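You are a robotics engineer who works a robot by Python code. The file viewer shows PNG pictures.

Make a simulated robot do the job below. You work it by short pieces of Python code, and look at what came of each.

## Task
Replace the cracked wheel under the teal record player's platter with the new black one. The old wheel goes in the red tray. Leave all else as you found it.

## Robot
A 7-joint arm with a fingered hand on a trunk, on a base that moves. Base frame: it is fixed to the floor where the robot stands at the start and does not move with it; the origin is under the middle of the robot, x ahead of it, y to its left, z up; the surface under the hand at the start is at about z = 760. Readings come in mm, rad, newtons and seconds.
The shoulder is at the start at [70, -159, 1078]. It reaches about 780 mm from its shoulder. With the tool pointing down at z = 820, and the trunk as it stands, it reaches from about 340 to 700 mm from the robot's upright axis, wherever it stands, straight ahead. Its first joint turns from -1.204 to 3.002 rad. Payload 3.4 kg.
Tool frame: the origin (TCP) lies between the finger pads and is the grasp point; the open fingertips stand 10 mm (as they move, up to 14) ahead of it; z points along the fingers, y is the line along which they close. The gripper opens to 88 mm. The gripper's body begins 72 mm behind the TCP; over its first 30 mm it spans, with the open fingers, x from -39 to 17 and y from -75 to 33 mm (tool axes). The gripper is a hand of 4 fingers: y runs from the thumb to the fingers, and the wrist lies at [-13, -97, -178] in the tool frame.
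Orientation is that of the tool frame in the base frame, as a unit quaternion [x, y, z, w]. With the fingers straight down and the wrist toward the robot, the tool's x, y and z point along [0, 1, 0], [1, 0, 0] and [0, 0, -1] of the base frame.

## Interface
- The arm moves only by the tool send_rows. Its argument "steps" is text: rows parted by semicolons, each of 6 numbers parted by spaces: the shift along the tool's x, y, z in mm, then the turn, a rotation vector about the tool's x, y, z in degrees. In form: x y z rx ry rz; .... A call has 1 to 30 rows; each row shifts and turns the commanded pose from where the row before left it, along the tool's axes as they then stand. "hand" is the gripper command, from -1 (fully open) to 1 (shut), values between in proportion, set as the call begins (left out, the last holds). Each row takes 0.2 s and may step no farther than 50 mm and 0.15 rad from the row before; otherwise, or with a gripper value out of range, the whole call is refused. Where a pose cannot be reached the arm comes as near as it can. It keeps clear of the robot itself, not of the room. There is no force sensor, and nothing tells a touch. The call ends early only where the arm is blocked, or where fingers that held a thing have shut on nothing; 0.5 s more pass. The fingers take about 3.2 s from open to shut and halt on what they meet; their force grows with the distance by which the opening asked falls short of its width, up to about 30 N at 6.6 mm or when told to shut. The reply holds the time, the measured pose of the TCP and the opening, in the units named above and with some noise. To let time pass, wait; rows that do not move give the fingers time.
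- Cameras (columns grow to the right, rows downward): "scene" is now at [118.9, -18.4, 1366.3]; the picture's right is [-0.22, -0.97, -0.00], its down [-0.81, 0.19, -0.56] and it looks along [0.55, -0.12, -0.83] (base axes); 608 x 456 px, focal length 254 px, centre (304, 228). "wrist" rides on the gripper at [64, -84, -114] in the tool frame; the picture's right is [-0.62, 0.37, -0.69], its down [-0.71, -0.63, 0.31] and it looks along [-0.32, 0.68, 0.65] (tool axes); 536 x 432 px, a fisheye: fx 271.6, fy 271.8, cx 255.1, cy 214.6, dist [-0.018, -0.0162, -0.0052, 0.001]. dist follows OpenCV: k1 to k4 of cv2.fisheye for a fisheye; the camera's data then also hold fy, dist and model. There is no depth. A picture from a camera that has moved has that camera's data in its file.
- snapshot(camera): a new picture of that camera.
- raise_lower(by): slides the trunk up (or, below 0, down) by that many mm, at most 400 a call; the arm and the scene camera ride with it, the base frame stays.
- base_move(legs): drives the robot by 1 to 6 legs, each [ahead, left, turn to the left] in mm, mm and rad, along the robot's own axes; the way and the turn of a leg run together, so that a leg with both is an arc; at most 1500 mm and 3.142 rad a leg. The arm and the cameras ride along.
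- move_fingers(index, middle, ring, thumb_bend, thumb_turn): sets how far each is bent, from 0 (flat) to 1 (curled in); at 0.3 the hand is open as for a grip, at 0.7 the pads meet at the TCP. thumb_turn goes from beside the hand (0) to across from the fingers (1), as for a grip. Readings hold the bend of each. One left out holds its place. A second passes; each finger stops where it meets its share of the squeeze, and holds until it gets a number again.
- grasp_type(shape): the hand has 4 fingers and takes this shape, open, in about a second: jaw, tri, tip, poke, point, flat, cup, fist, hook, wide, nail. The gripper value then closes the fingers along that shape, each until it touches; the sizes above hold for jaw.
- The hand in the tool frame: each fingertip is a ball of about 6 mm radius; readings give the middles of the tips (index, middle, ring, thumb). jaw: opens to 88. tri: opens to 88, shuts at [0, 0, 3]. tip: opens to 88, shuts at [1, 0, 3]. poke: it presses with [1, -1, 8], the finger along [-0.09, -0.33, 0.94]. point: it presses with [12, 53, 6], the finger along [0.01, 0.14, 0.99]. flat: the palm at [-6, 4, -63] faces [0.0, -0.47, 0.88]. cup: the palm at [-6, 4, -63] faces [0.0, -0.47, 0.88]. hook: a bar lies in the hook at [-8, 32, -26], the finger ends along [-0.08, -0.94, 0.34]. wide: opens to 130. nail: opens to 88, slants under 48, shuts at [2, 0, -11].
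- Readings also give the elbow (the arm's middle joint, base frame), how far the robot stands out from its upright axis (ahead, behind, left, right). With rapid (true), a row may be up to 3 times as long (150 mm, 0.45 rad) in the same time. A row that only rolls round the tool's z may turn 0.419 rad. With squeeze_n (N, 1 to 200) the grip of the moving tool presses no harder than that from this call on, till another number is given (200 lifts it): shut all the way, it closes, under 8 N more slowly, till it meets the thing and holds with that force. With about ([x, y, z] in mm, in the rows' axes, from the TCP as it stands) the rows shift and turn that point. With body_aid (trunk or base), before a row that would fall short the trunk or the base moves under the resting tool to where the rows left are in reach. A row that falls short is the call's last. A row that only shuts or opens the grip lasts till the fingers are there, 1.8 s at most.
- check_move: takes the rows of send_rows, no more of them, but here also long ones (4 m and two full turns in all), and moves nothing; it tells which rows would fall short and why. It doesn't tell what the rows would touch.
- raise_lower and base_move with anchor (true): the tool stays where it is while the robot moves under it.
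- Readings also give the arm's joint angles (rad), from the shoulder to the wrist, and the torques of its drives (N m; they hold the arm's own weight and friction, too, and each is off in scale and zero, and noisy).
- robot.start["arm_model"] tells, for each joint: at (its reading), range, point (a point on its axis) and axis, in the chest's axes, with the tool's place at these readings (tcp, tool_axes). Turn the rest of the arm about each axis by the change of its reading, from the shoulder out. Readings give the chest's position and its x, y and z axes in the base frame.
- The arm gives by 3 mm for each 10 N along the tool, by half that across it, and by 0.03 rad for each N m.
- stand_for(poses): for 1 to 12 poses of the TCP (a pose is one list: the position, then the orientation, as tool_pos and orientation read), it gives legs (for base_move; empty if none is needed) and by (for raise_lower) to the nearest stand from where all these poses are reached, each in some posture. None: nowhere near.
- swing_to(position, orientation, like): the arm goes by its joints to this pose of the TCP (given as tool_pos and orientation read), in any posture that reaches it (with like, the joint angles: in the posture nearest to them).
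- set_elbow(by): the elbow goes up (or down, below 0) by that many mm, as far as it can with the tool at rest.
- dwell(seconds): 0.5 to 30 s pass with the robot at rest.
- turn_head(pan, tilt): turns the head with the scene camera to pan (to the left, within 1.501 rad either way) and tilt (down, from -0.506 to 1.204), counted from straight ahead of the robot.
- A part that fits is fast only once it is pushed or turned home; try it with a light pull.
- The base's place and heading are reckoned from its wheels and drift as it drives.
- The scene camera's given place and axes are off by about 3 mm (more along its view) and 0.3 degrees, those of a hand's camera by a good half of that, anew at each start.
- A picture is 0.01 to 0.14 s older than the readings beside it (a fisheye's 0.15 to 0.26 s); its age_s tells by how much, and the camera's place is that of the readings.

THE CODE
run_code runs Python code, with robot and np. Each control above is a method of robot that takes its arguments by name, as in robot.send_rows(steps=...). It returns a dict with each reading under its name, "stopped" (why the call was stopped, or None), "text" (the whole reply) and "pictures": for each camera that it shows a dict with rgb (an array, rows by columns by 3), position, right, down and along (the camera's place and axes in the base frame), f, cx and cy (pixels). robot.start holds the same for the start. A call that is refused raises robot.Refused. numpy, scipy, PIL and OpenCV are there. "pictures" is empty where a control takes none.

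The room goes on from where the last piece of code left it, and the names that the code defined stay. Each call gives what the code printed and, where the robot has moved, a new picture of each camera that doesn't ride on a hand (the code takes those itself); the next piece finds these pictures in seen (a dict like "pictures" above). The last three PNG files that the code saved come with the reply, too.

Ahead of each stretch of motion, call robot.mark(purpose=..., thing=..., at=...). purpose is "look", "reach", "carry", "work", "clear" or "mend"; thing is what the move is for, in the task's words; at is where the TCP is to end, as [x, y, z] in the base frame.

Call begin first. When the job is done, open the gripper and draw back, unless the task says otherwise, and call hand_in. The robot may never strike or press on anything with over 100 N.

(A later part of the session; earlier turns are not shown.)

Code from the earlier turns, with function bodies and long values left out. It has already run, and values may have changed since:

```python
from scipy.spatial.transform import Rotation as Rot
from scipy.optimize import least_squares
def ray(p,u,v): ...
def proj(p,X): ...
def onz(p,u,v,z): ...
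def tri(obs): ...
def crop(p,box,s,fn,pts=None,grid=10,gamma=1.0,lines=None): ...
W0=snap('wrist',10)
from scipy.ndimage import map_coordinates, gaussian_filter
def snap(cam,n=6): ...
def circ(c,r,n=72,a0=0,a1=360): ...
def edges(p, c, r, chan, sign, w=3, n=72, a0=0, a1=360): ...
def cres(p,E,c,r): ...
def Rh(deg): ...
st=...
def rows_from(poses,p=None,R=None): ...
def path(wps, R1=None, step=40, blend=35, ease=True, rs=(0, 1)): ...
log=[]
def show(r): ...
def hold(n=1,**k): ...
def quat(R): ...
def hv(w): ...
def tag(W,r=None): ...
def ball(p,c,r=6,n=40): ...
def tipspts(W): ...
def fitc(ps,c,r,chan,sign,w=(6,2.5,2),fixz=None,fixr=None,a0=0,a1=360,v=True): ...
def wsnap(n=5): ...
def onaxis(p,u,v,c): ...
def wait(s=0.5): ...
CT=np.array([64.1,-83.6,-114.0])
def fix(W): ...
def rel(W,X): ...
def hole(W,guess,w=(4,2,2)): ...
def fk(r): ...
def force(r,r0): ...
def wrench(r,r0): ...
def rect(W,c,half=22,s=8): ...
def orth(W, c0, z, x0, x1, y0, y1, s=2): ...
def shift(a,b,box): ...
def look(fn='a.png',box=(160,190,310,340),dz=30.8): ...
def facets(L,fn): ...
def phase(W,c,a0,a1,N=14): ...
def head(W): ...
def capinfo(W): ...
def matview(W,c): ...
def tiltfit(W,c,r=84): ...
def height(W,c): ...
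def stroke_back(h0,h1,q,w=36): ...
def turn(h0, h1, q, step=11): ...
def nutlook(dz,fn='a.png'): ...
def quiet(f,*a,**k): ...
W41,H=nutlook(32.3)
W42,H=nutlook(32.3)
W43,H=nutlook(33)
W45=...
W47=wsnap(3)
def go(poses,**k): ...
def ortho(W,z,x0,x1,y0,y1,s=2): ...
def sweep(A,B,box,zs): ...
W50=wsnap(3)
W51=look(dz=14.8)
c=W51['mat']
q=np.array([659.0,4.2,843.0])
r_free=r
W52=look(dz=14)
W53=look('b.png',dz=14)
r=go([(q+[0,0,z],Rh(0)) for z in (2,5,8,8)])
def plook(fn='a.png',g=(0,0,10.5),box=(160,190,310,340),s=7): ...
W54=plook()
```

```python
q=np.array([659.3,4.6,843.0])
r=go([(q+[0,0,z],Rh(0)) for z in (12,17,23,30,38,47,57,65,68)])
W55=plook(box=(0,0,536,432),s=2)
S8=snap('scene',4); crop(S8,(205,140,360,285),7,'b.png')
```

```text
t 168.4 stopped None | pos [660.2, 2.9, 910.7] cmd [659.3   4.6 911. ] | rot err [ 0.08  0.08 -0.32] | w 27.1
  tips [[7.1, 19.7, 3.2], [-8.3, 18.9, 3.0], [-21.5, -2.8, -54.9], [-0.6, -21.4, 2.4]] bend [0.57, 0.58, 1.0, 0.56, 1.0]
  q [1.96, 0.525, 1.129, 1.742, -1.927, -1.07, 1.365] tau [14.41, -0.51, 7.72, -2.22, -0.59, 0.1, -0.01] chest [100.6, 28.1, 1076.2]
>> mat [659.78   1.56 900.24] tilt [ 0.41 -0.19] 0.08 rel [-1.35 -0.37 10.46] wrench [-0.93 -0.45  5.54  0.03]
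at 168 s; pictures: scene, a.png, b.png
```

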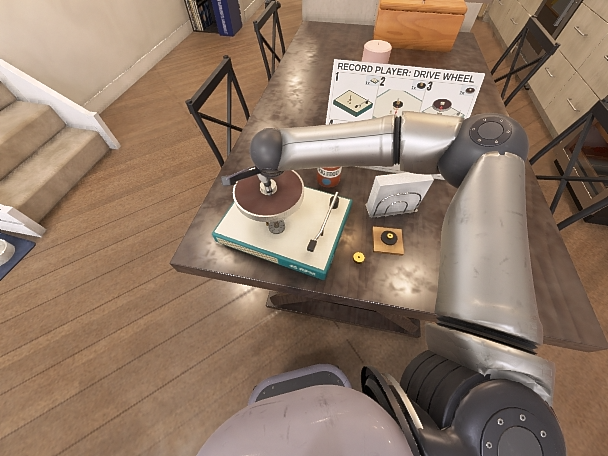

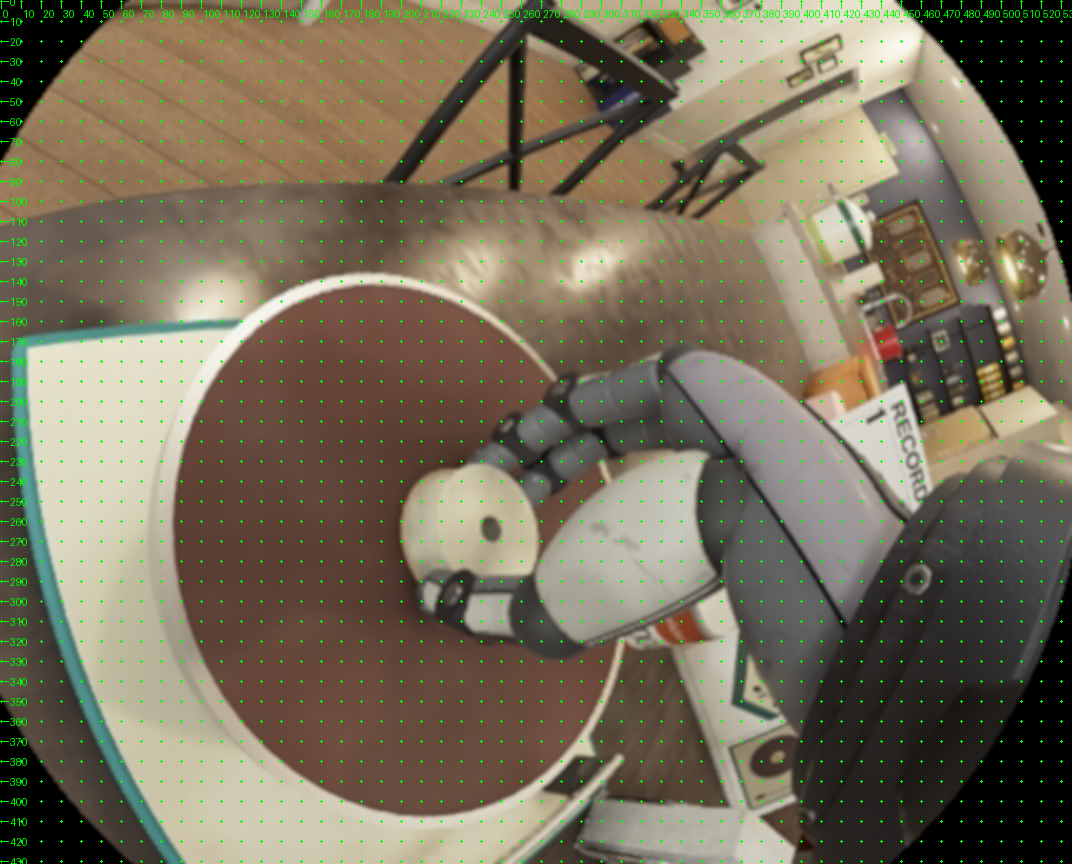

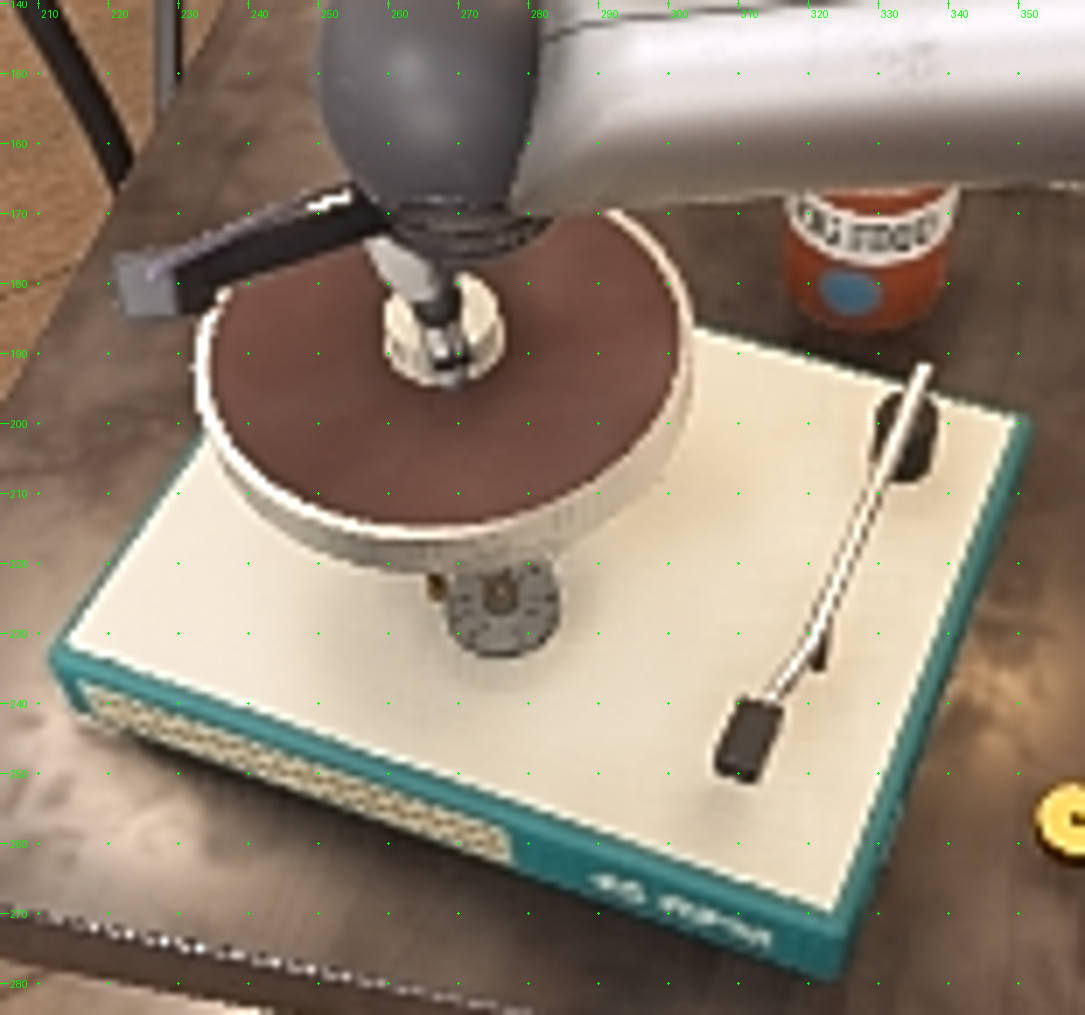

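```python
c47,_=fitc([W47],[660.3,4.5,833.8],84,[0,1,0],1,w=(5,2,2),fixr=84)
crop(W47,(110,0,270,120),7,'b.png',pts=np.r_[proj(W47,circ(c47+[0,0,-1],88)),proj(W47,circ(c47+[0,0,-21],88))])
robot.mark(purpose='carry',thing='platter: set it on the table',at=[405,-440,793])
r=go(path([(545,-130,912),(490,-300,895),(405,-440,860),(405,-440,800)],Rh(0),step=38,blend=45)+[((405,-440,799),Rh(0))])
r_free=r
W56=plook(box=(0,0,536,432),s=2)
```

```text
fit [662.55   6.94 831.19] 84 med res 0.19 62
t 173.1 stopped None | pos [403.1, -438.3, 799.2] cmd [ 405. -440.  799.] | rot err [ 0.08  0.08 -0.32] | w 27.0
  tips [[7.1, 19.7, 3.2], [-8.3, 18.9, 3.0], [-21.5, -2.8, -54.9], [-0.6, -21.4, 2.4]] bend [0.57, 0.58, 1.0, 0.56, 1.0]
  q [2.124, 2.318, 1.037, 1.979, -1.777, -0.995, -0.288] tau [0.3, -7.59, 7.7, 2.89, 0.21, 0.6, 0.04] chest [99.3, 26.0, 1077.5]
>> mat [ 402.69 -439.75  788.83] tilt [0.26 0.02] 0.08 rel [-1.48 -0.4  10.36] wrench [0. 0. 0. 0.]
at 173 s; pictures: scene, b.png, a.png
```

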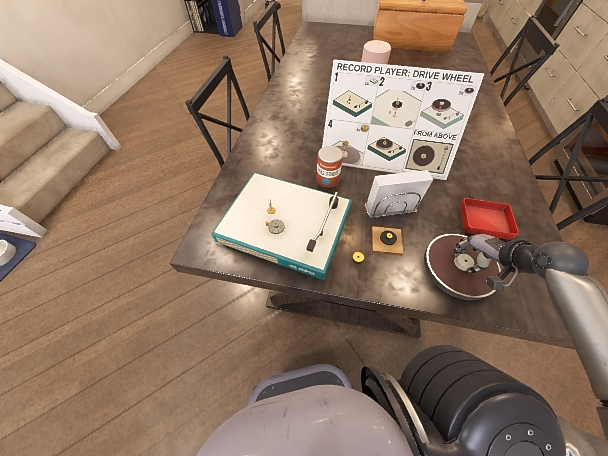

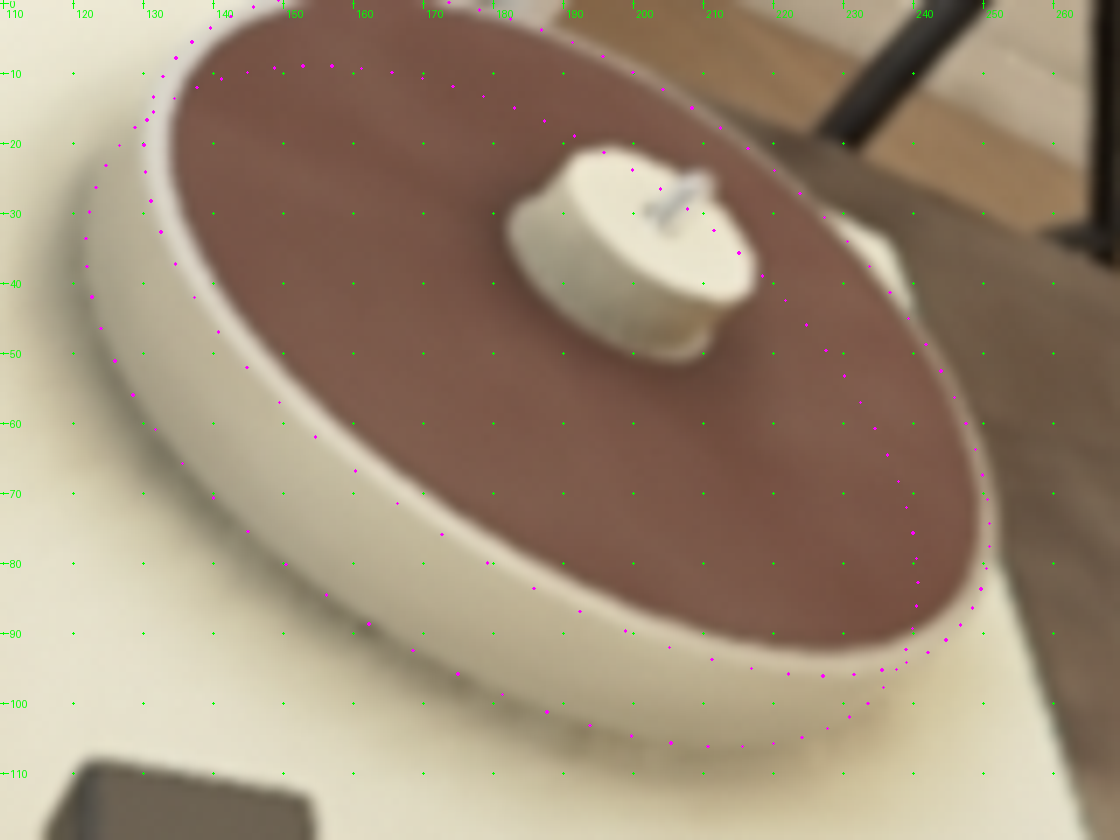

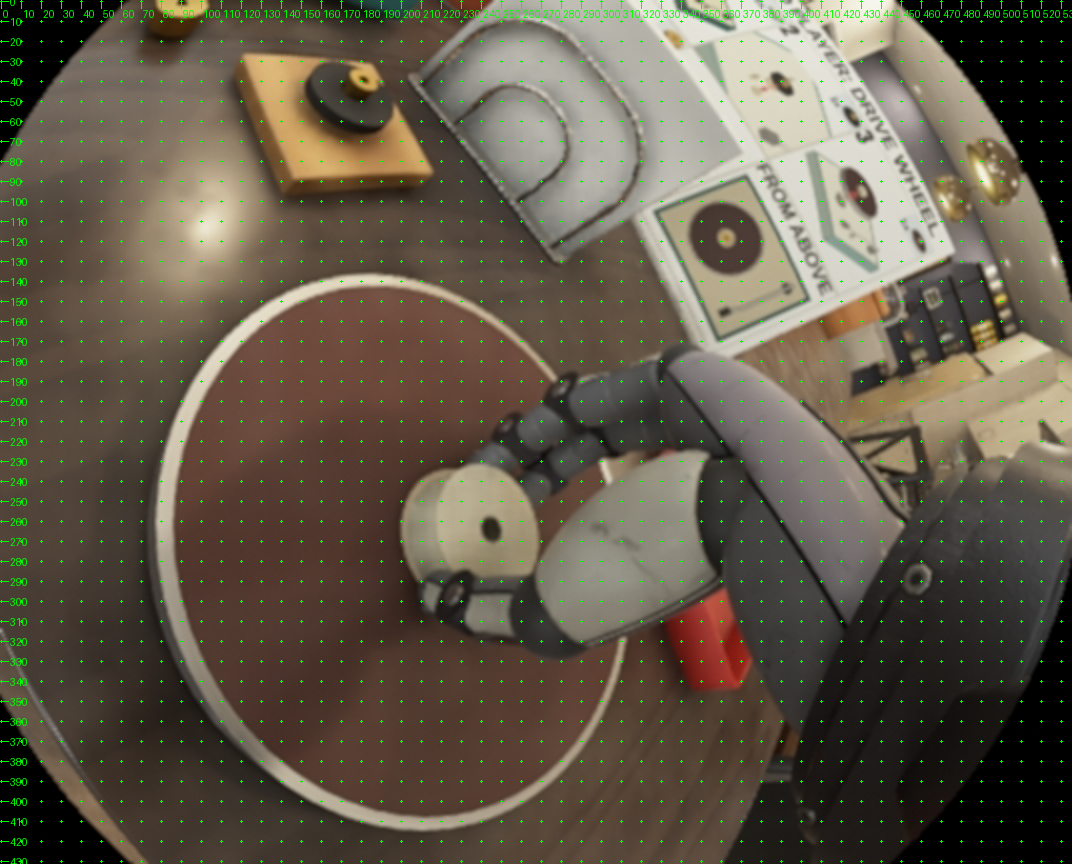

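```python
S9=snap('scene',8); crop(S9,(250,190,300,245),18,'b.png')
r=go([((405,-440,z),Rh(0)) for z in (795.5,792.5,790.3,790.3)])
W57=plook()
```

```text
t 174.1 stopped None | pos [404.3, -439.2, 790.0] cmd [ 405.  -440.   790.3] | rot err [ 0.08  0.08 -0.32] | w 27.0
  tips [[7.1, 19.7, 3.2], [-8.3, 18.9, 3.0], [-21.5, -2.8, -54.9], [-0.2, -22.4, 3.4]] bend [0.57, 0.58, 1.0, 0.56, 1.0]
  q [2.149, 2.327, 1.005, 1.969, -1.792, -0.99, -0.3] tau [0.4, -7.97, 7.21, 2.46, 0.21, 0.74, 0.0] chest [99.3, 25.9, 1077.1]
>> mat [ 403.86 -440.28  779.61] tilt [ 0.25 -0.07] 0.07 rel [-1.1  -0.43 10.38] wrench [ 1.89 -0.36 -2.24  0.03]
at 174 s; pictures: scene, b.png, a.png
```

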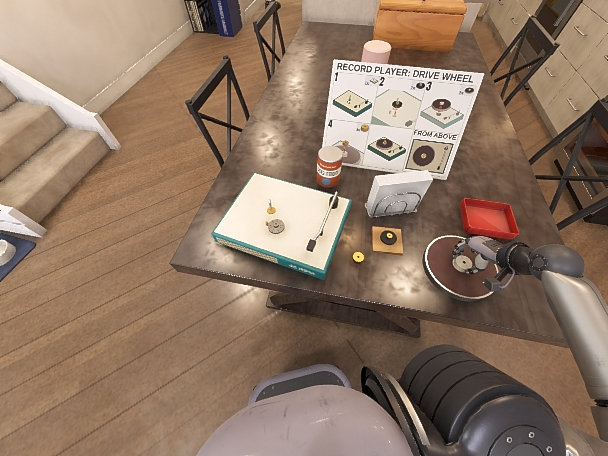

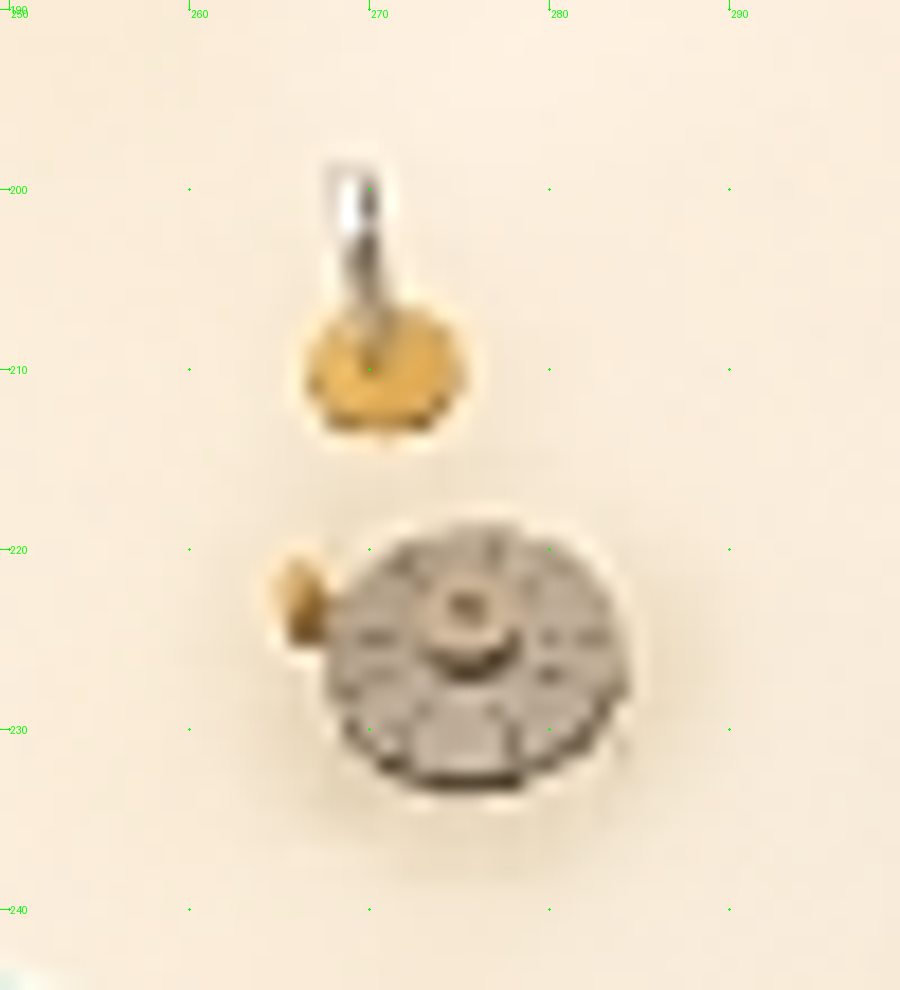

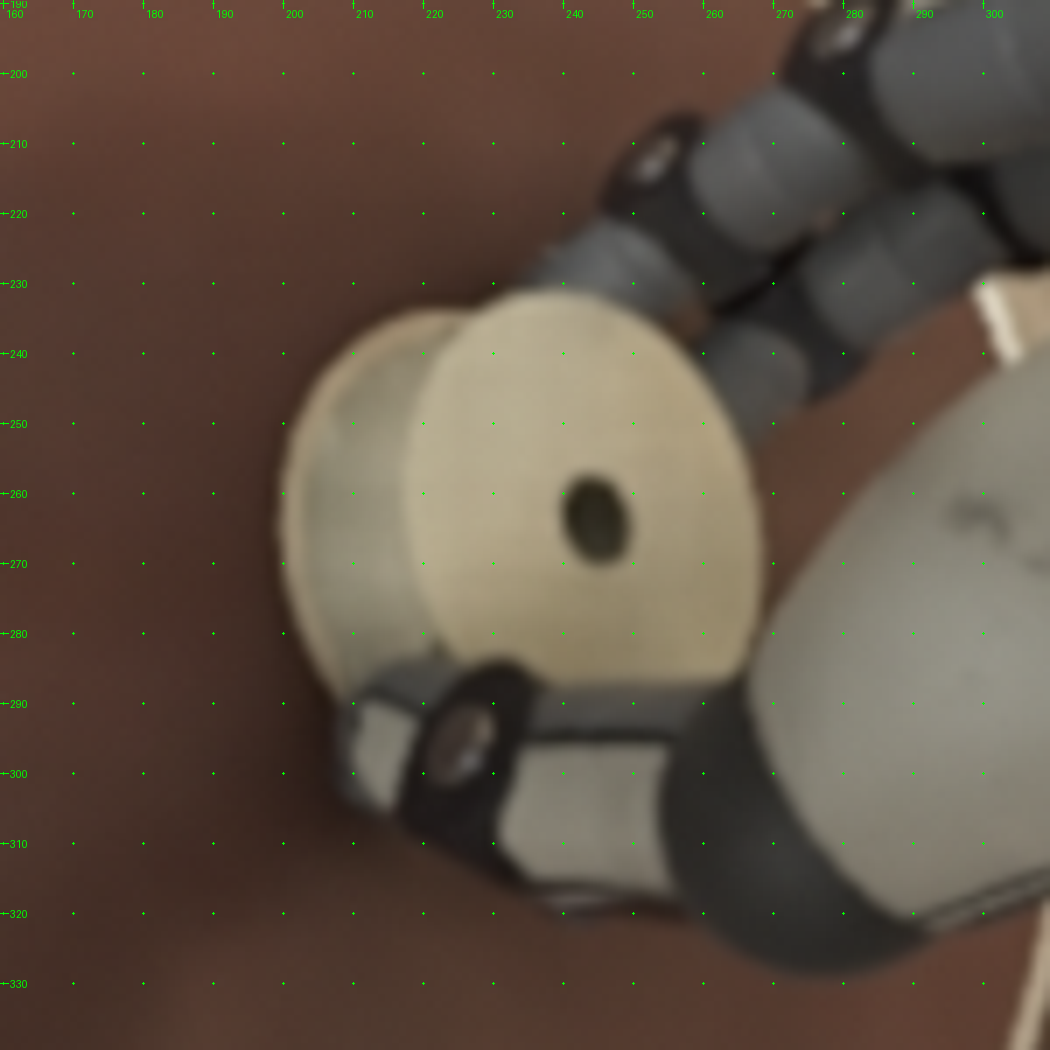

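```python
r=go([((405,-440,z),Rh(0)) for z in (787.8,787.8)])
W58=plook()
print(W56['given'],W57['given'],W58['given'],[fk(l[2])[0] for l in log[-3:]])
print('spindle by scene',onz(S9,269,199.5,856.8),onz(S9,270.8,209.8,812),'old wheel',onz(S9,275.5,223.2,827),onz(S9,275.9,225.5,818),'capstan',onz(S9,266,222,822))
```

```text
t 175.0 stopped None | pos [404.3, -439.1, 789.5] cmd [ 405.  -440.   787.8] | rot err [ 0.    0.   -0.32] | w 27.1
  tips [[7.1, 19.7, 3.2], [-8.3, 18.9, 3.0], [-21.5, -2.8, -54.9], [-0.2, -22.4, 3.4]] bend [0.57, 0.58, 1.0, 0.56, 1.0]
  q [2.149, 2.327, 1.002, 1.965, -1.792, -0.984, -0.302] tau [-0.41, -6.8, 5.77, 1.89, 0.06, 0.14, 0.0] chest [98.9, 26.5, 1077.2]
>> mat [ 403.87 -440.19  779.5 ] tilt [ 0.24 -0.2 ] 0.07 rel [-1.1  -0.43 10.  ] wrench [ 0.33  0.01 -5.62 -0.01]
[ 322.6 -374.4  914.6] [ 322.8 -373.4  905.3] [ 322.1 -374.1  905.4] [array([ 404.86, -438.61,  800.59]), array([ 405.23, -437.71,  791.79]), array([ 405.09, -438.2 ,  791.12])]
spindle by scene [660.2    3.43 856.8 ] [661.13   3.46 812.  ] old wheel [602.72  -1.52 827.  ] [601.63  -1.55 818.  ] capstan [615.7   22.08 822.  ]
at 175 s; pictures: scene, a.png
```

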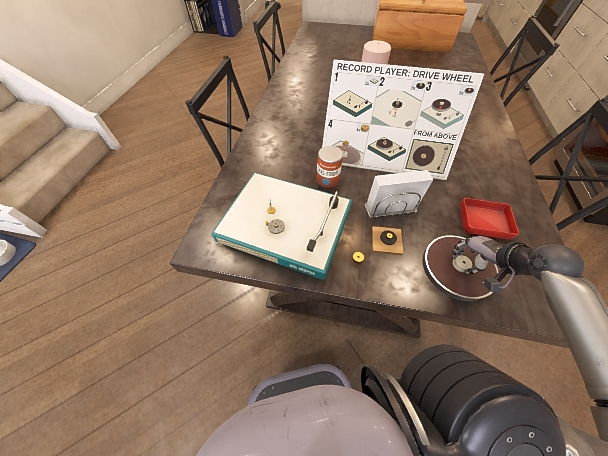

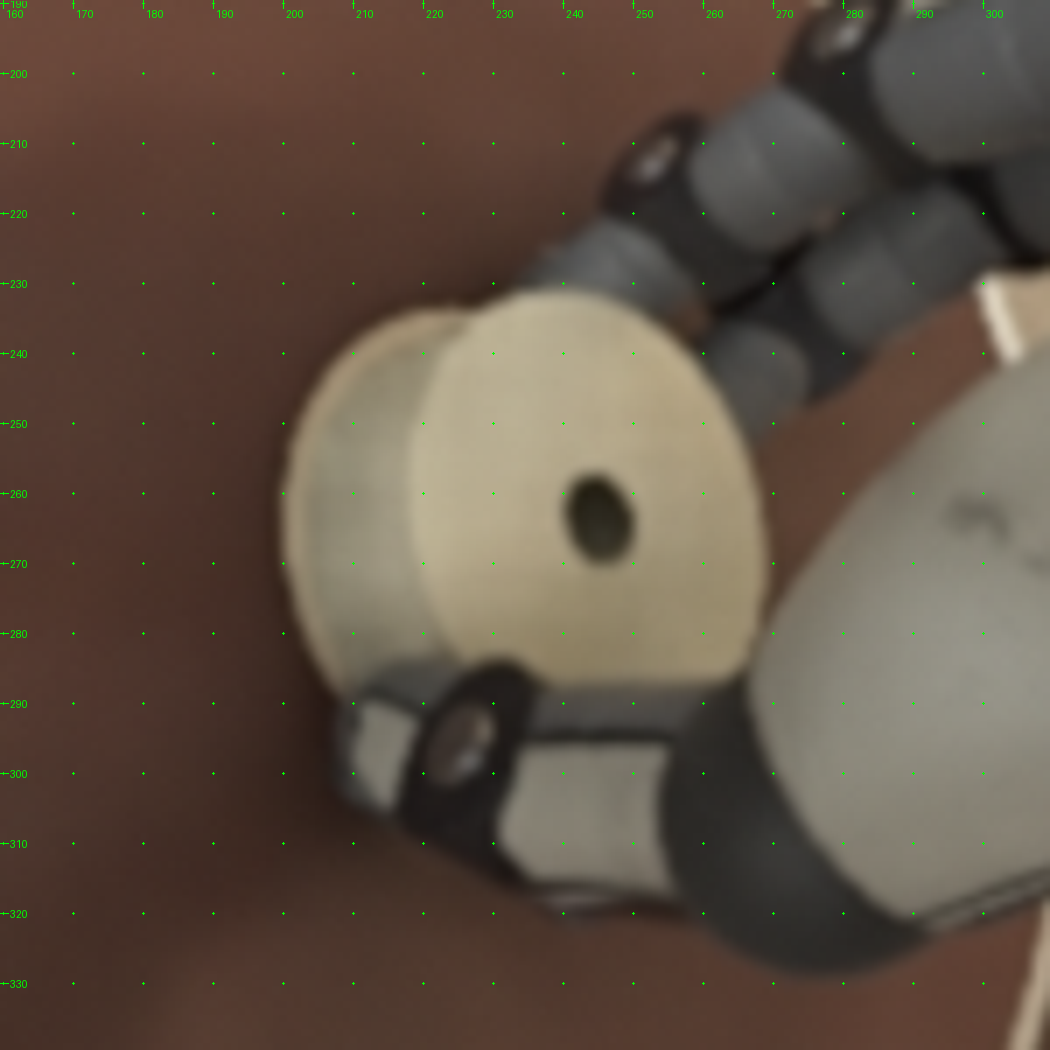

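```python
robot.mark(purpose='clear',thing='platter',at=[405,-440,800])
r=go([((405,-440,z),Rh(0)) for z in (788.3,788.3,788.5,792,800)],hand=hv(56),squeeze_n=200)
W59=plook(g=(-1,-.4,21))
robot.mark(purpose='reach',thing='cracked wheel',at=[602,-1,868])
q=(601,-1,868)
r=go(path([(415,-425,870),(520,-200,895),(590,-20,895),q],Rh(-30),step=45,blend=40)+[(q,Rh(-30))])
W60=wsnap(4); r_free=r
crop(W60,(130,190,290,340),7,'a.png')
```

```text
t 177.6 stopped None | pos [403.8, -438.4, 801.1] cmd [ 405. -440.  800.] | rot err [ 0.   -0.16 -0.24] | w 30.7
  tips [[6.7, 21.7, 2.9], [-8.1, 23.4, 3.1], [-21.4, -5.0, -52.0], [0.2, -17.5, 1.9]] bend [0.56, 0.55, 1.0, 0.58, 1.0]
  q [2.138, 2.32, 1.038, 1.979, -1.778, -1.009, -0.291] tau [-0.86, -6.32, 5.23, 1.96, -0.08, 0.06, 0.02] chest [99.2, 26.5, 1077.2]
>> mat [ 406.91 -442.2   779.96] tilt [ 0.25 -0.32] 0.06 rel [-3.86  3.14 21.12] wrench [ 0.63 -0.17 -7.27 -0.04]
t 181.4 stopped None | pos [604.7, -0.2, 869.1] cmd [601.  -1. 868.] | rot err [0.  0.  0.1] | w 53.6
  tips [[7.2, 33.3, 3.5], [-7.3, 32.9, 3.5], [-21.0, -5.7, -46.8], [0.0, -34.0, 1.7]] bend [0.45, 0.45, 0.95, 0.48, 0.99]
  q [1.916, 0.424, 1.101, 1.887, -1.974, -1.428, 2.037] tau [11.67, -0.21, 5.44, -1.03, -0.51, -0.16, 0.02] chest [99.6, 28.6, 1076.0]
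at 181 s; pictures: scene, a.png
```

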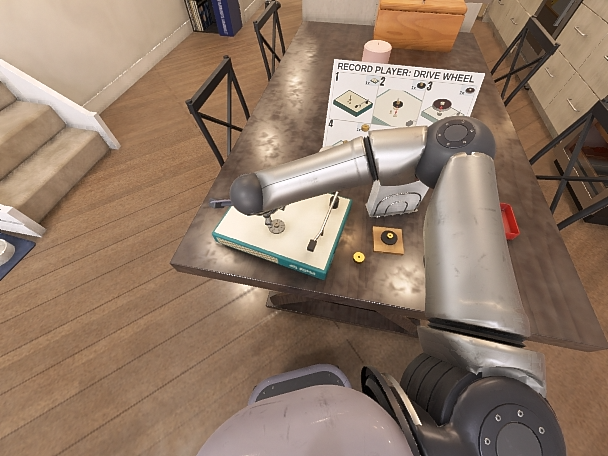

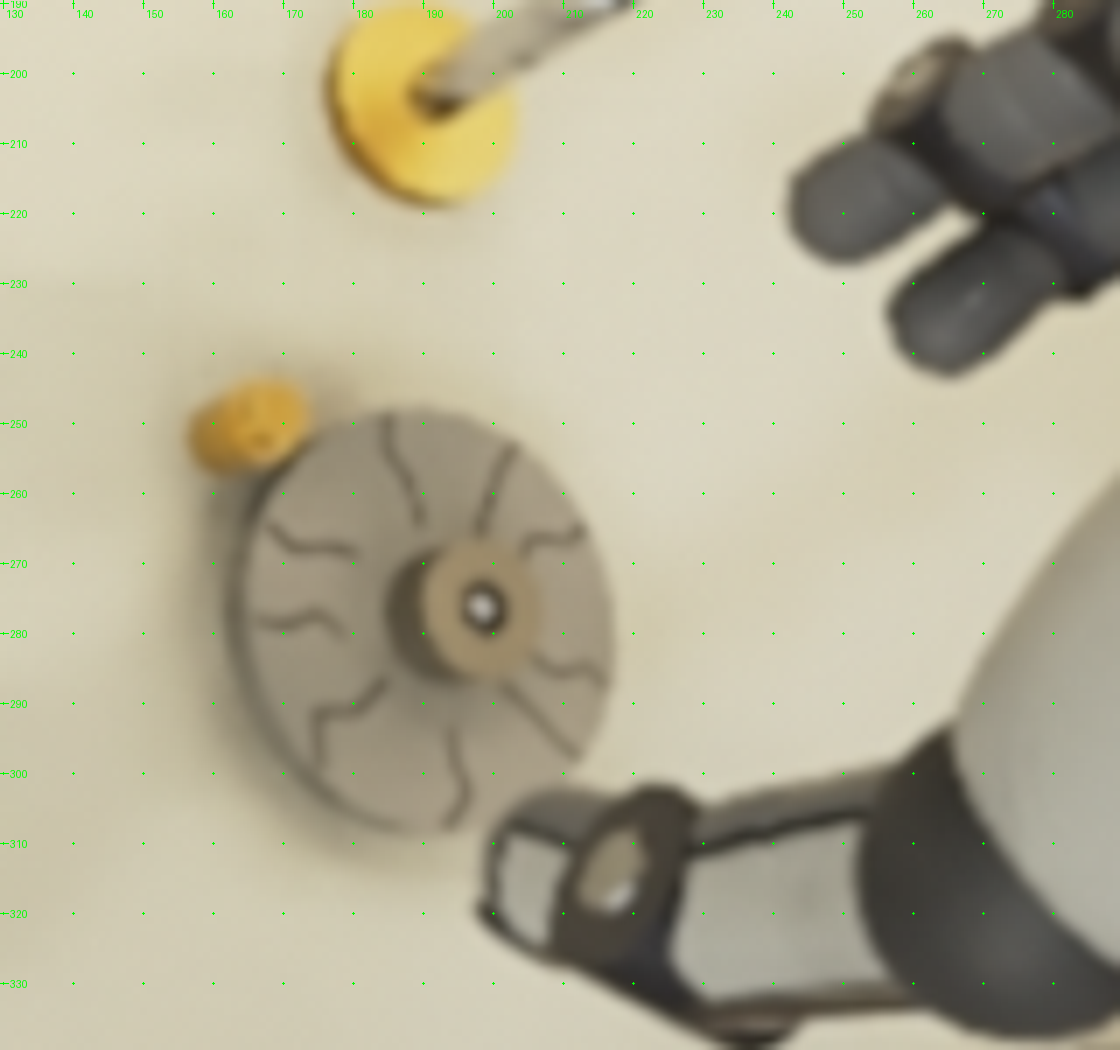

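```python
print('hub top',tri([(S9,275.5,223.2),(W60,198.4,276.6)]))
print('washer',tri([(S9,270.8,209.8),(W60,190.5,204)]),onaxis(W60,190.7,204,np.array([660.3,4.3])))
cd,rd=fitc([W60],[603,-1,818],22,[0,1,0],1,w=(5,2,2),fixz=818,a0=-140,a1=30)
ch,rh=fitc([W60],onz(W60,198.4,276.6,827),7.5,[1,0,-1],-1,w=(2,2),fixz=827)
print(onaxis(W60,*proj(W60,ch)[0],cd))
# new wheel from the earlier views
cn,rn=fitc([W56,W0,S9],[521,-290,793],7.5,[1,0,0],-1,w=(3,2,1.5))
print(onz(W56,181.8,39.8,cn[2]))
crop(W56,(140,15,210,80),14,'b.png',pts=np.r_[proj(W56,circ(cn,7.5)),proj(W56,circ(cn-[0,0,9],22)),proj(W56,circ(cn-[0,0,14],22))])
ch=onaxis(W60,*proj(W60,ch)[0],cd)
crop(W60,(150,235,230,320),12,'a.png',pts=np.r_[proj(W60,circ(cd,rd)),proj(W60,circ(cd-[0,0,5],rd)),proj(W60,circ(ch,rh)),proj(W60,circ(cd,rh))])
```

```text
hub top (array([603.82,  -1.2 , 824.46]), [array([-0.1,  0.3]), array([ 0.7, -0.6])])
washer (array([663.99,   3.35, 808.76]), [array([ 0. , -0.1]), array([-0.2,  0.2])]) [661.53   5.61 813.56]
fit [603.11   0.06 818.  ] 21.86 med res 0.1 68
fit [602.79   0.72 827.  ] 6.91 med res 0.1 72
[603.07   0.05 825.91]
fit [ 520.34 -290.81  792.19] 7.21 med res 0.25 207
[ 520.42 -291.29  792.19]
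at 181 s; pictures: b.png, a.png
```

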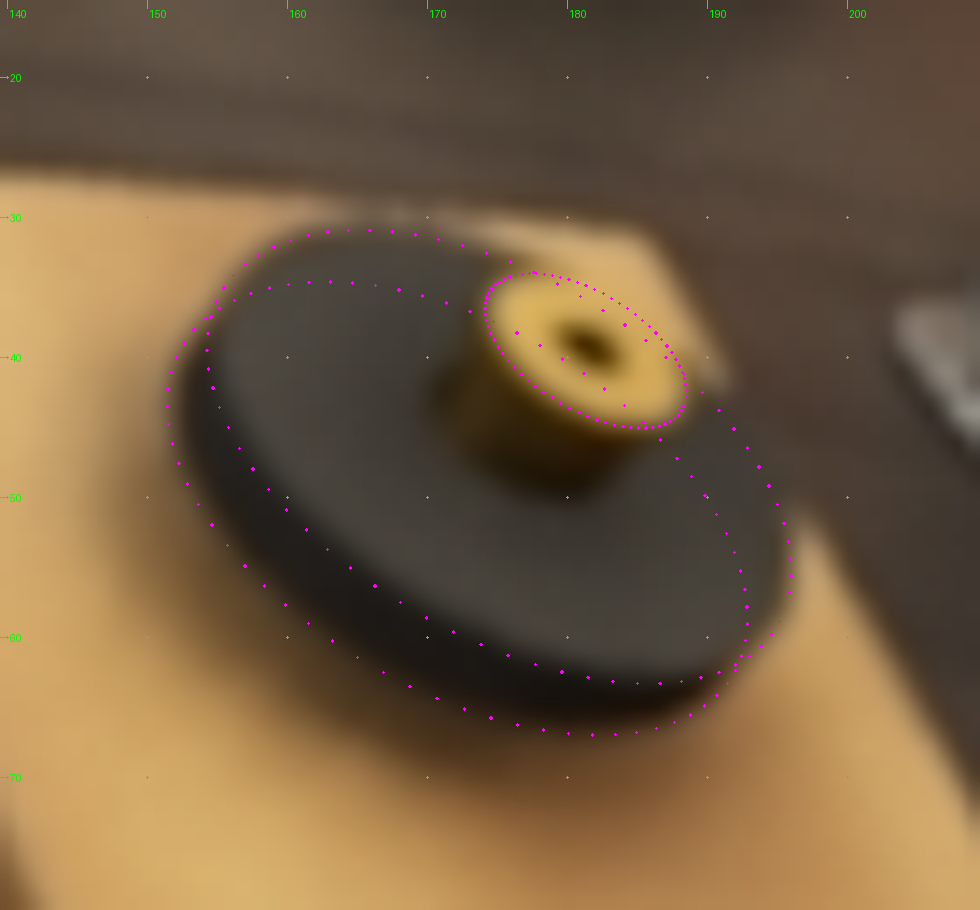

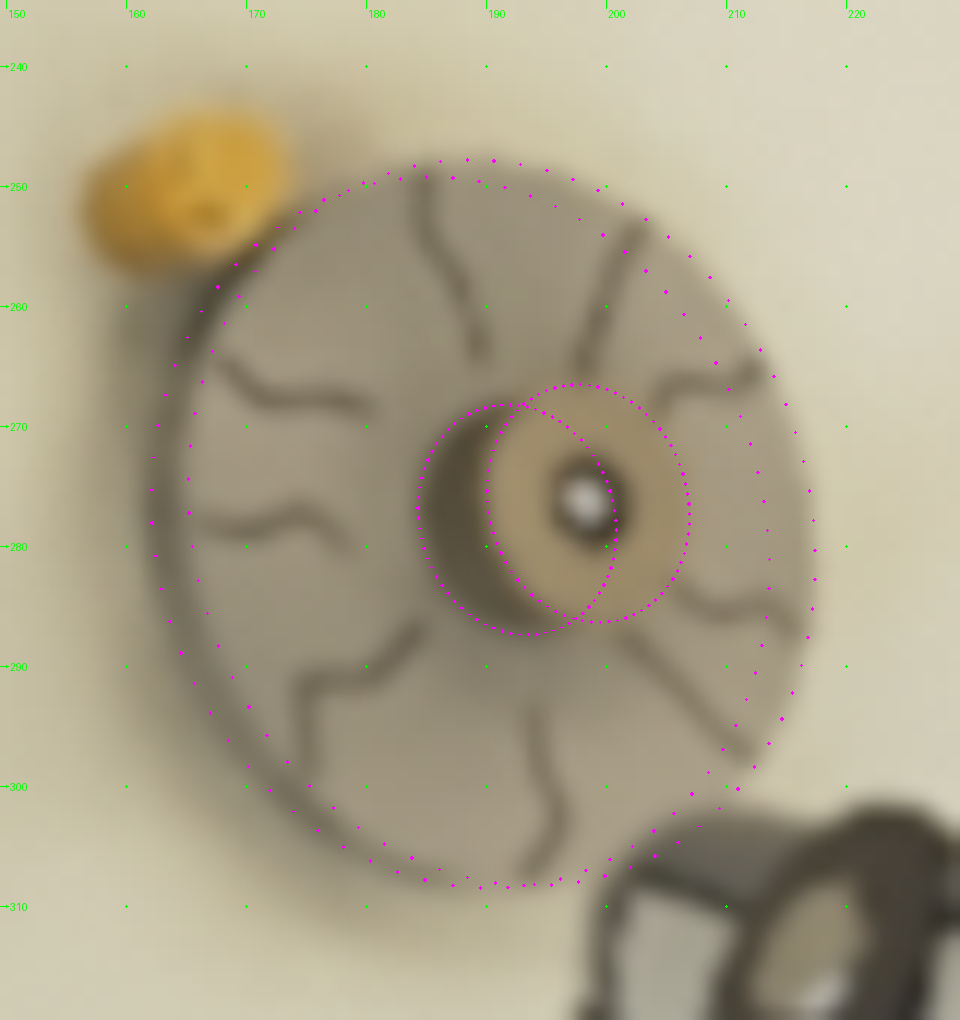

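```python
robot.mark(purpose='reach',thing='cracked wheel',at=[603.3,-0.3,818])
q=(600.2,-1.0,828)
r=go(path([q],step=14)+[(q,Rh(-30))]); r_free=r
W61=wsnap(4)
def wheel(W,g,chan=[0,1,0],r=22,w=(5,2,2),arcs=((-105,65),)):
    h=head(W); c=np.array(g,float)
    for ww in w:
        E=np.concatenate([edges(W,c,r,chan,1,w=ww,n=60,a0=h+a,a1=h+b) for a,b in arcs])
        o=least_squares(lambda x:cres(W,E,x,r),c,loss='cauchy',f_scale=.3 if ww<4 else 1.5); c=o.x
    print('wheel',c,'rel',rel(W,c),np.median(abs(o.fun)).round(2),len(E)); return c,E
c60,E60=wheel(W60,cd); c61,E61=wheel(W61,c60)
o=least_squares(lambda x:np.r_[cres(W60,E60,x[:3],x[3]),cres(W61,E61,x[:3],x[3])],[*c61,22],loss='cauchy',f_scale=.5);print(o.x)
crop(W61,(160,190,310,340),7,'a.png',pts=np.r_[tipspts(W61),proj(W61,circ(c61,22)),proj(W61,circ(c61-[0,0,5],22)),proj(W61,circ(c61+[0,0,8],7))])
```

```text
t 182.5 stopped None | pos [602.2, -1.4, 829.4] cmd [600.2  -1.  828. ] | rot err [0. 0. 0.] | w 53.6
  tips [[7.2, 33.3, 3.5], [-7.3, 32.9, 3.5], [-21.0, -5.7, -46.8], [0.0, -34.0, 1.7]] bend [0.45, 0.45, 0.95, 0.48, 0.99]
  q [1.841, 0.401, 1.052, 1.868, -2.054, -1.388, 2.094] tau [11.33, -1.07, 5.43, -1.21, -0.5, -0.14, 0.04] chest [99.7, 28.6, 1075.5]
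wheel [603.3   -0.42 817.13] rel [-0.95 -1.12 51.97] 0.1 58
wheel [601.69   0.07 815.41] rel [ 1.02 -1.17 13.99] 0.1 60
[605.56  -8.41 803.22  24.52]
at 183 s; pictures: scene, a.png
```

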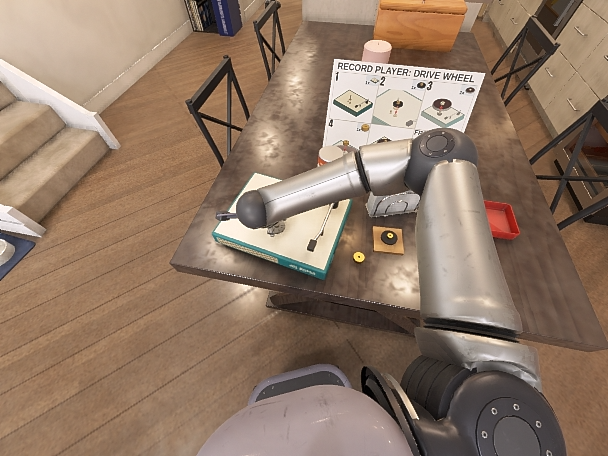

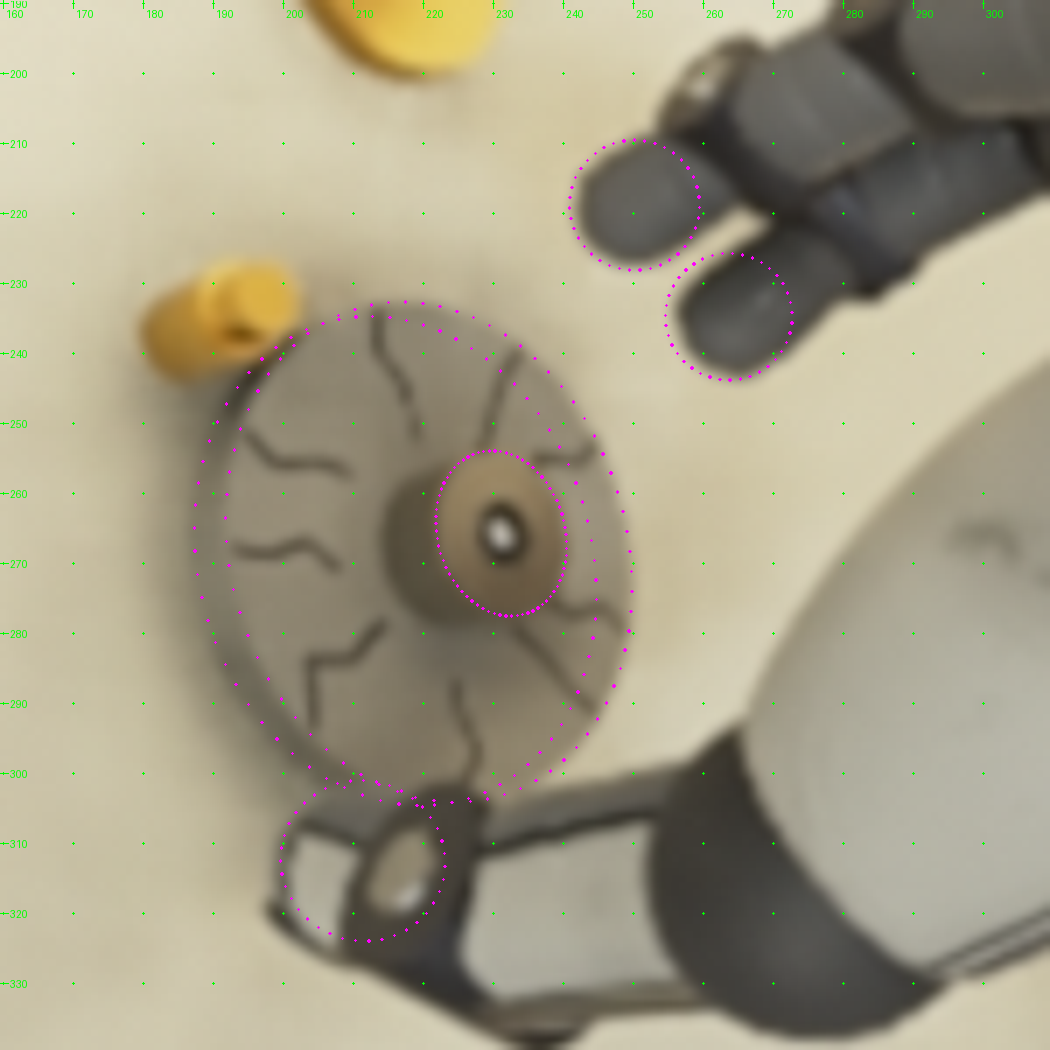

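```python
C0=np.array([660.3,4.3,833.8])
def placed(W,pos,dr=None):
    V=dict(W);V['position']=np.array(pos,float)
    if dr is not None:
        Q=Rot.from_rotvec(dr).as_matrix()
        for k in ('right','down','along'): V[k]=Q@W[k]
        V['tR']=Q@W['tR']
    V['tp']=V['position']-V['tR']@CT
    return V
cor=[onz(S9,*uv,810) for uv in ((214,231.7),(323.3,270),(350,200),(254.5,174))]
print(cor)
yaw=np.arctan2(*(cor[2]-cor[1])[[1,0]])
def axes(y): return np.array([np.cos(y),np.sin(y),0]),np.array([-np.sin(y),np.cos(y),0])
a,b=axes(yaw)
deck=np.array([810.,yaw,(cor[1]-C0)@a,(cor[2]-C0)@a,(cor[1]-C0)@b,(cor[0]-C0)@b]);print(deck)
def dline(dk,i,t):
    a,b=axes(dk[1]);o=np.array([C0[0],C0[1],dk[0]]);t=np.array(t)[:,None]
    if i<2: return o+a*dk[2+i]+b*(dk[4]+t*(dk[5]-dk[4])),a*(2*i-1)
    return o+b*dk[2+i]+a*(dk[2]+t*(dk[3]-dk[2])),b*(2*i-5)
def dedges(W,dk,w):
    out=[];I=W['rgb'][...,0];s=np.arange(-w,w+.01,.1)
    for i in range(4):
        t=np.linspace(.03,.97,70);X,n=dline(dk,i,t);uv=proj(W,X);tt=proj(W,dline(dk,i,t+.002)[0])-uv
        nn=np.c_[tt[:,1],-tt[:,0]];nn/=np.linalg.norm(nn,axis=1)[:,None];nn*=np.sign(((proj(W,X+n)-uv)*nn).sum(1))[:,None]
        for q,m in zip(uv,nn):
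            L=q+s[:,None]*m
            if L.min()<5 or L[:,0].max()>530 or L[:,1].max()>426 or np.hypot(*(q-[255,215]))>280: continue
            v=map_coordinates(I,[L[:,1],L[:,0]],order=1);g=-np.gradient(gaussian_filter(v,5,mode='nearest'))*10;k=g.argmax()
            pi=(L[k]-3*m).round().astype(int);ci=W['rgb'][pi[1],pi[0]]
            if 3<k<len(s)-4 and g[k]>18 and ci[0]>140 and ci[1]>.92*ci[0]: out.append([*L[k],i])
    return np.array(out)
def dres(W,E,dk,D=None):
    D=np.array([ray(W,u,v) for u,v,i in E]) if D is None else D; r=np.zeros(len(E))
    for i in range(4):
        X,_=dline(dk,i,[0,1]);n=np.cross(X[0]-W['position'],X[1]-W['position']);n/=np.linalg.norm(n);m=E[:,2]==i;r[m]=272*(D[m]@n)
    return r
Ws=[W41,W42,W45,W43,W51,W52,W53]
Vs=[]
for W in Ws:
    c2,t,_=tiltfit(W,W['mat']);t=np.radians(t);dr=np.array([t[1],-t[0],0]);Q=Rot.from_rotvec(dr).as_matrix()
    Vs.append(placed(W,C0+Q@(W['position']-c2),dr))
dy=np.zeros(len(Vs))
for w in (8,3,2):
    Es=[dedges(V,deck+[0,y,0,0,0,0],w) for V,y in zip(Vs,dy)];Ds=[np.array([ray(V,u,v) for u,v,i in E]) for V,E in zip(Vs,Es)]
    o=least_squares(lambda x:np.concatenate([dres(V,E,x[:6]+[0,y,0,0,0,0],D) for V,E,D,y in zip(Vs,Es,Ds,x[6:])]+[x[6:]*100]),np.r_[deck,dy],loss='cauchy',f_scale=2 if w>4 else .4,x_scale=[1,.005,1,1,1,1]+[.005]*len(Vs))
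    deck=o.x[:6];dy=o.x[6:]
print(deck,np.degrees(dy),np.median(abs(o.fun)))
for V,E,y in zip(Vs,Es,dy): 
    rr=dres(V,E,deck+[0,y,0,0,0,0]);print(round(head(V)),[(int((E[:,2]==i).sum()),float(np.median(rr[E[:,2]==i]).round(2)) if (E[:,2]==i).any() else None) for i in range(4)])
def locate(W,v=True):
    x=np.r_[W['position'],0,0,0]
    for w in (7,3,2):
        V=placed(W,x[:3],x[3:]);E=dedges(V,deck,w);D=np.array([ray(W,u,v_) for u,v_,i in E])
        o=least_squares(lambda x:np.r_[dres({'position':x[:3]},E,deck,D@Rot.from_rotvec(x[3:]).as_matrix().T),x[3:]*60,(x[:3]-W['position'])*.1],x,loss='cauchy',f_scale=2 if w>4 else .4,x_scale=[1,1,1,.005,.005,.005]);x=o.x
    V=placed(W,x[:3],x[3:])
    if v: print('located tcp',V['tp'],'reading',W['tp'],'cmd',W['cp'],'drot',np.degrees(x[3:]),np.median(abs(o.fun)).round(2),[int((E[:,2]==i).sum()) for i in range(4)])
    return V
for W,V in zip(Ws,Vs): locate(W);print('   by mat',V['tp'])
V54=locate(W54);V55=locate(W55)
V60=locate(W60);V61=locate(W61)
```

```text
[array([624.13, 159.53, 810.  ]), array([455.12, -90.54, 810.  ]), array([ 647.07, -222.27,  810.  ]), array([812.82,  31.15, 810.  ])]
[ 810.     -0.6  -115.5   117.3  -194.3   107.52]
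[ 809.22   -0.59 -117.31  117.4  -193.1   112.29] [ 0.04 -0.93  0.48  0.92 -0.09 -0.02 -0.02] 0.17667659778538625
66 [(45, 0.05), (22, -0.07), (0, None), (26, -0.24)]
-92 [(49, 0.29), (70, -0.19), (9, -0.81), (54, -0.21)]
124 [(61, -0.09), (2, 0.42), (17, -0.09), (28, -0.02)]
118 [(64, -0.08), (11, 0.2), (0, None), (24, -0.13)]
0 [(43, -0.12), (38, 0.47), (17, 1.52), (70, 0.1)]
0 [(33, -0.04), (34, 0.24), (9, 0.4), (70, 0.09)]
0 [(35, -0.02), (33, 0.29), (6, 0.31), (70, 0.08)]
located tcp [658.27   2.22 851.  ] reading [658.9   4.1 851. ] cmd [661.     3.6  849.79] drot [ 0.21 -0.19 -0.13] 0.07 [45, 22, 0, 26]
   by mat [658.8    3.28 850.82]
located tcp [661.01   4.73 847.94] reading [661.1   5.7 847.9] cmd [660.2   4.6 846.9] drot [ 0.21 -0.24  0.93] 0.1 [49, 70, 10, 54]
   by mat [661.5    4.35 847.74]
located tcp [659.3    3.29 854.77] reading [659.9   5.5 854. ] cmd [660.     4.8  854.29] drot [ 0.01 -0.2  -0.69] 0.17 [61, 3, 17, 28]
   by mat [659.98   3.77 854.6 ]
located tcp [660.08   3.81 851.95] reading [660.3   4.6 852. ] cmd [659.9   4.4 850.8] drot [-0.03  0.17 -0.67] 0.1 [64, 11, 0, 24]
   by mat [659.06   3.46 851.98]
located tcp [661.46   4.12 881.14] reading [661.2   4.6 880.8] cmd [660.    4.6 880. ] drot [ 0.27 -0.01  0.28] 0.1 [43, 38, 17, 70]
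   by mat [661.48   5.11 881.2 ]
located tcp [660.42   3.7  844.41] reading [660.8   4.  843.9] cmd [659.    4.2 843. ] drot [ 0.23 -0.09  0.21] 0.09 [39, 34, 9, 70]
   by mat [660.58   4.39 844.06]
located tcp [660.5    4.05 844.06] reading [660.9   4.3 843.7] cmd [659.    4.2 843. ] drot [ 0.22 -0.11  0.18] 0.08 [39, 33, 6, 70]
   by mat [660.67   4.73 843.75]
located tcp [660.31   3.63 848.43] reading [660.4   4.2 850.7] cmd [659.    4.2 851. ] drot [ 0.17 -0.03  0.23] 0.1 [40, 33, 6, 70]
located tcp [661.49   4.73 908.24] reading [660.2   2.9 910.7] cmd [659.3   4.6 911. ] drot [0.   0.4  0.24] 0.1 [47, 6, 20, 31]
located tcp [602.86  -1.04 869.09] reading [604.7  -0.2 869.1] cmd [601.  -1. 868.] drot [ 0.04 -0.04  0.19] 0.09 [54, 46, 13, 66]
located tcp [601.99  -2.45 832.24] reading [602.2  -1.4 829.4] cmd [600.2  -1.  828. ] drot [-0.1   0.13  0.2 ] 0.09 [47, 46, 33, 65]
at 183 s; pictures: none, as the robot has not moved
```

```python
c60,E60=wheel(V60,cd); c61,E61=wheel(V61,c60)
o=least_squares(lambda x:np.r_[cres(V60,E60,x[:3],x[3]),cres(V61,E61,x[:3],x[3])],[*c61,22],loss='cauchy',f_scale=.5);print(o.x)
print('capstan foot',tri([(V60,161.3,252),(V61,185,237.5)]))
q=np.array([600.0,-0.1,816.8])
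r=go(path([q],step=6)+[(q,Rh(-30))]*2); r_free=r
W62=wsnap(4);V62=locate(W62);c62,_=wheel(V62,c61)
crop(V62,(160,190,310,340),7,'a.png',pts=np.r_[tipspts(V62),proj(V62,circ(c62,22)),proj(V62,circ(c62-[0,0,5],22)),proj(V62,circ(c62+[0,0,8],7))])
```

```text
wheel [601.54  -1.26 817.04] rel [-0.96 -1.07 52.05] 0.1 58
wheel [601.37  -0.91 818.38] rel [ 1.06 -1.28 13.86] 0.08 60
[600.47   1.29 821.35  21.46]
capstan foot (array([616.59,  22.38, 809.73]), [array([-0. , -0.1]), array([0. , 0.1])])
t 183.6 stopped None | pos [602.1, -0.1, 818.8] cmd [600.   -0.1 816.8] | rot err [ 0.02 -0.26  0.1 ] | w 53.5
  tips [[6.6, 34.1, 2.5], [-7.5, 33.8, 3.4], [-21.0, -5.7, -46.8], [-0.7, -34.3, 2.4]] bend [0.45, 0.45, 0.95, 0.48, 0.99]
  q [1.824, 0.389, 1.037, 1.857, -2.075, -1.377, 2.114] tau [10.84, -1.31, 4.7, -0.42, -0.09, -0.01, 0.05] chest [99.2, 28.6, 1075.6]
located tcp [602.02  -0.73 819.39] reading [602.1  -0.1 818.8] cmd [600.   -0.1 816.8] drot [-0.06  0.08  0.15] 0.09 [44, 39, 31, 66]
wheel [601.65  -1.29 817.72] rel [-0.67 -0.04  1.68] 0.09 43
at 184 s; pictures: scene, a.png
```

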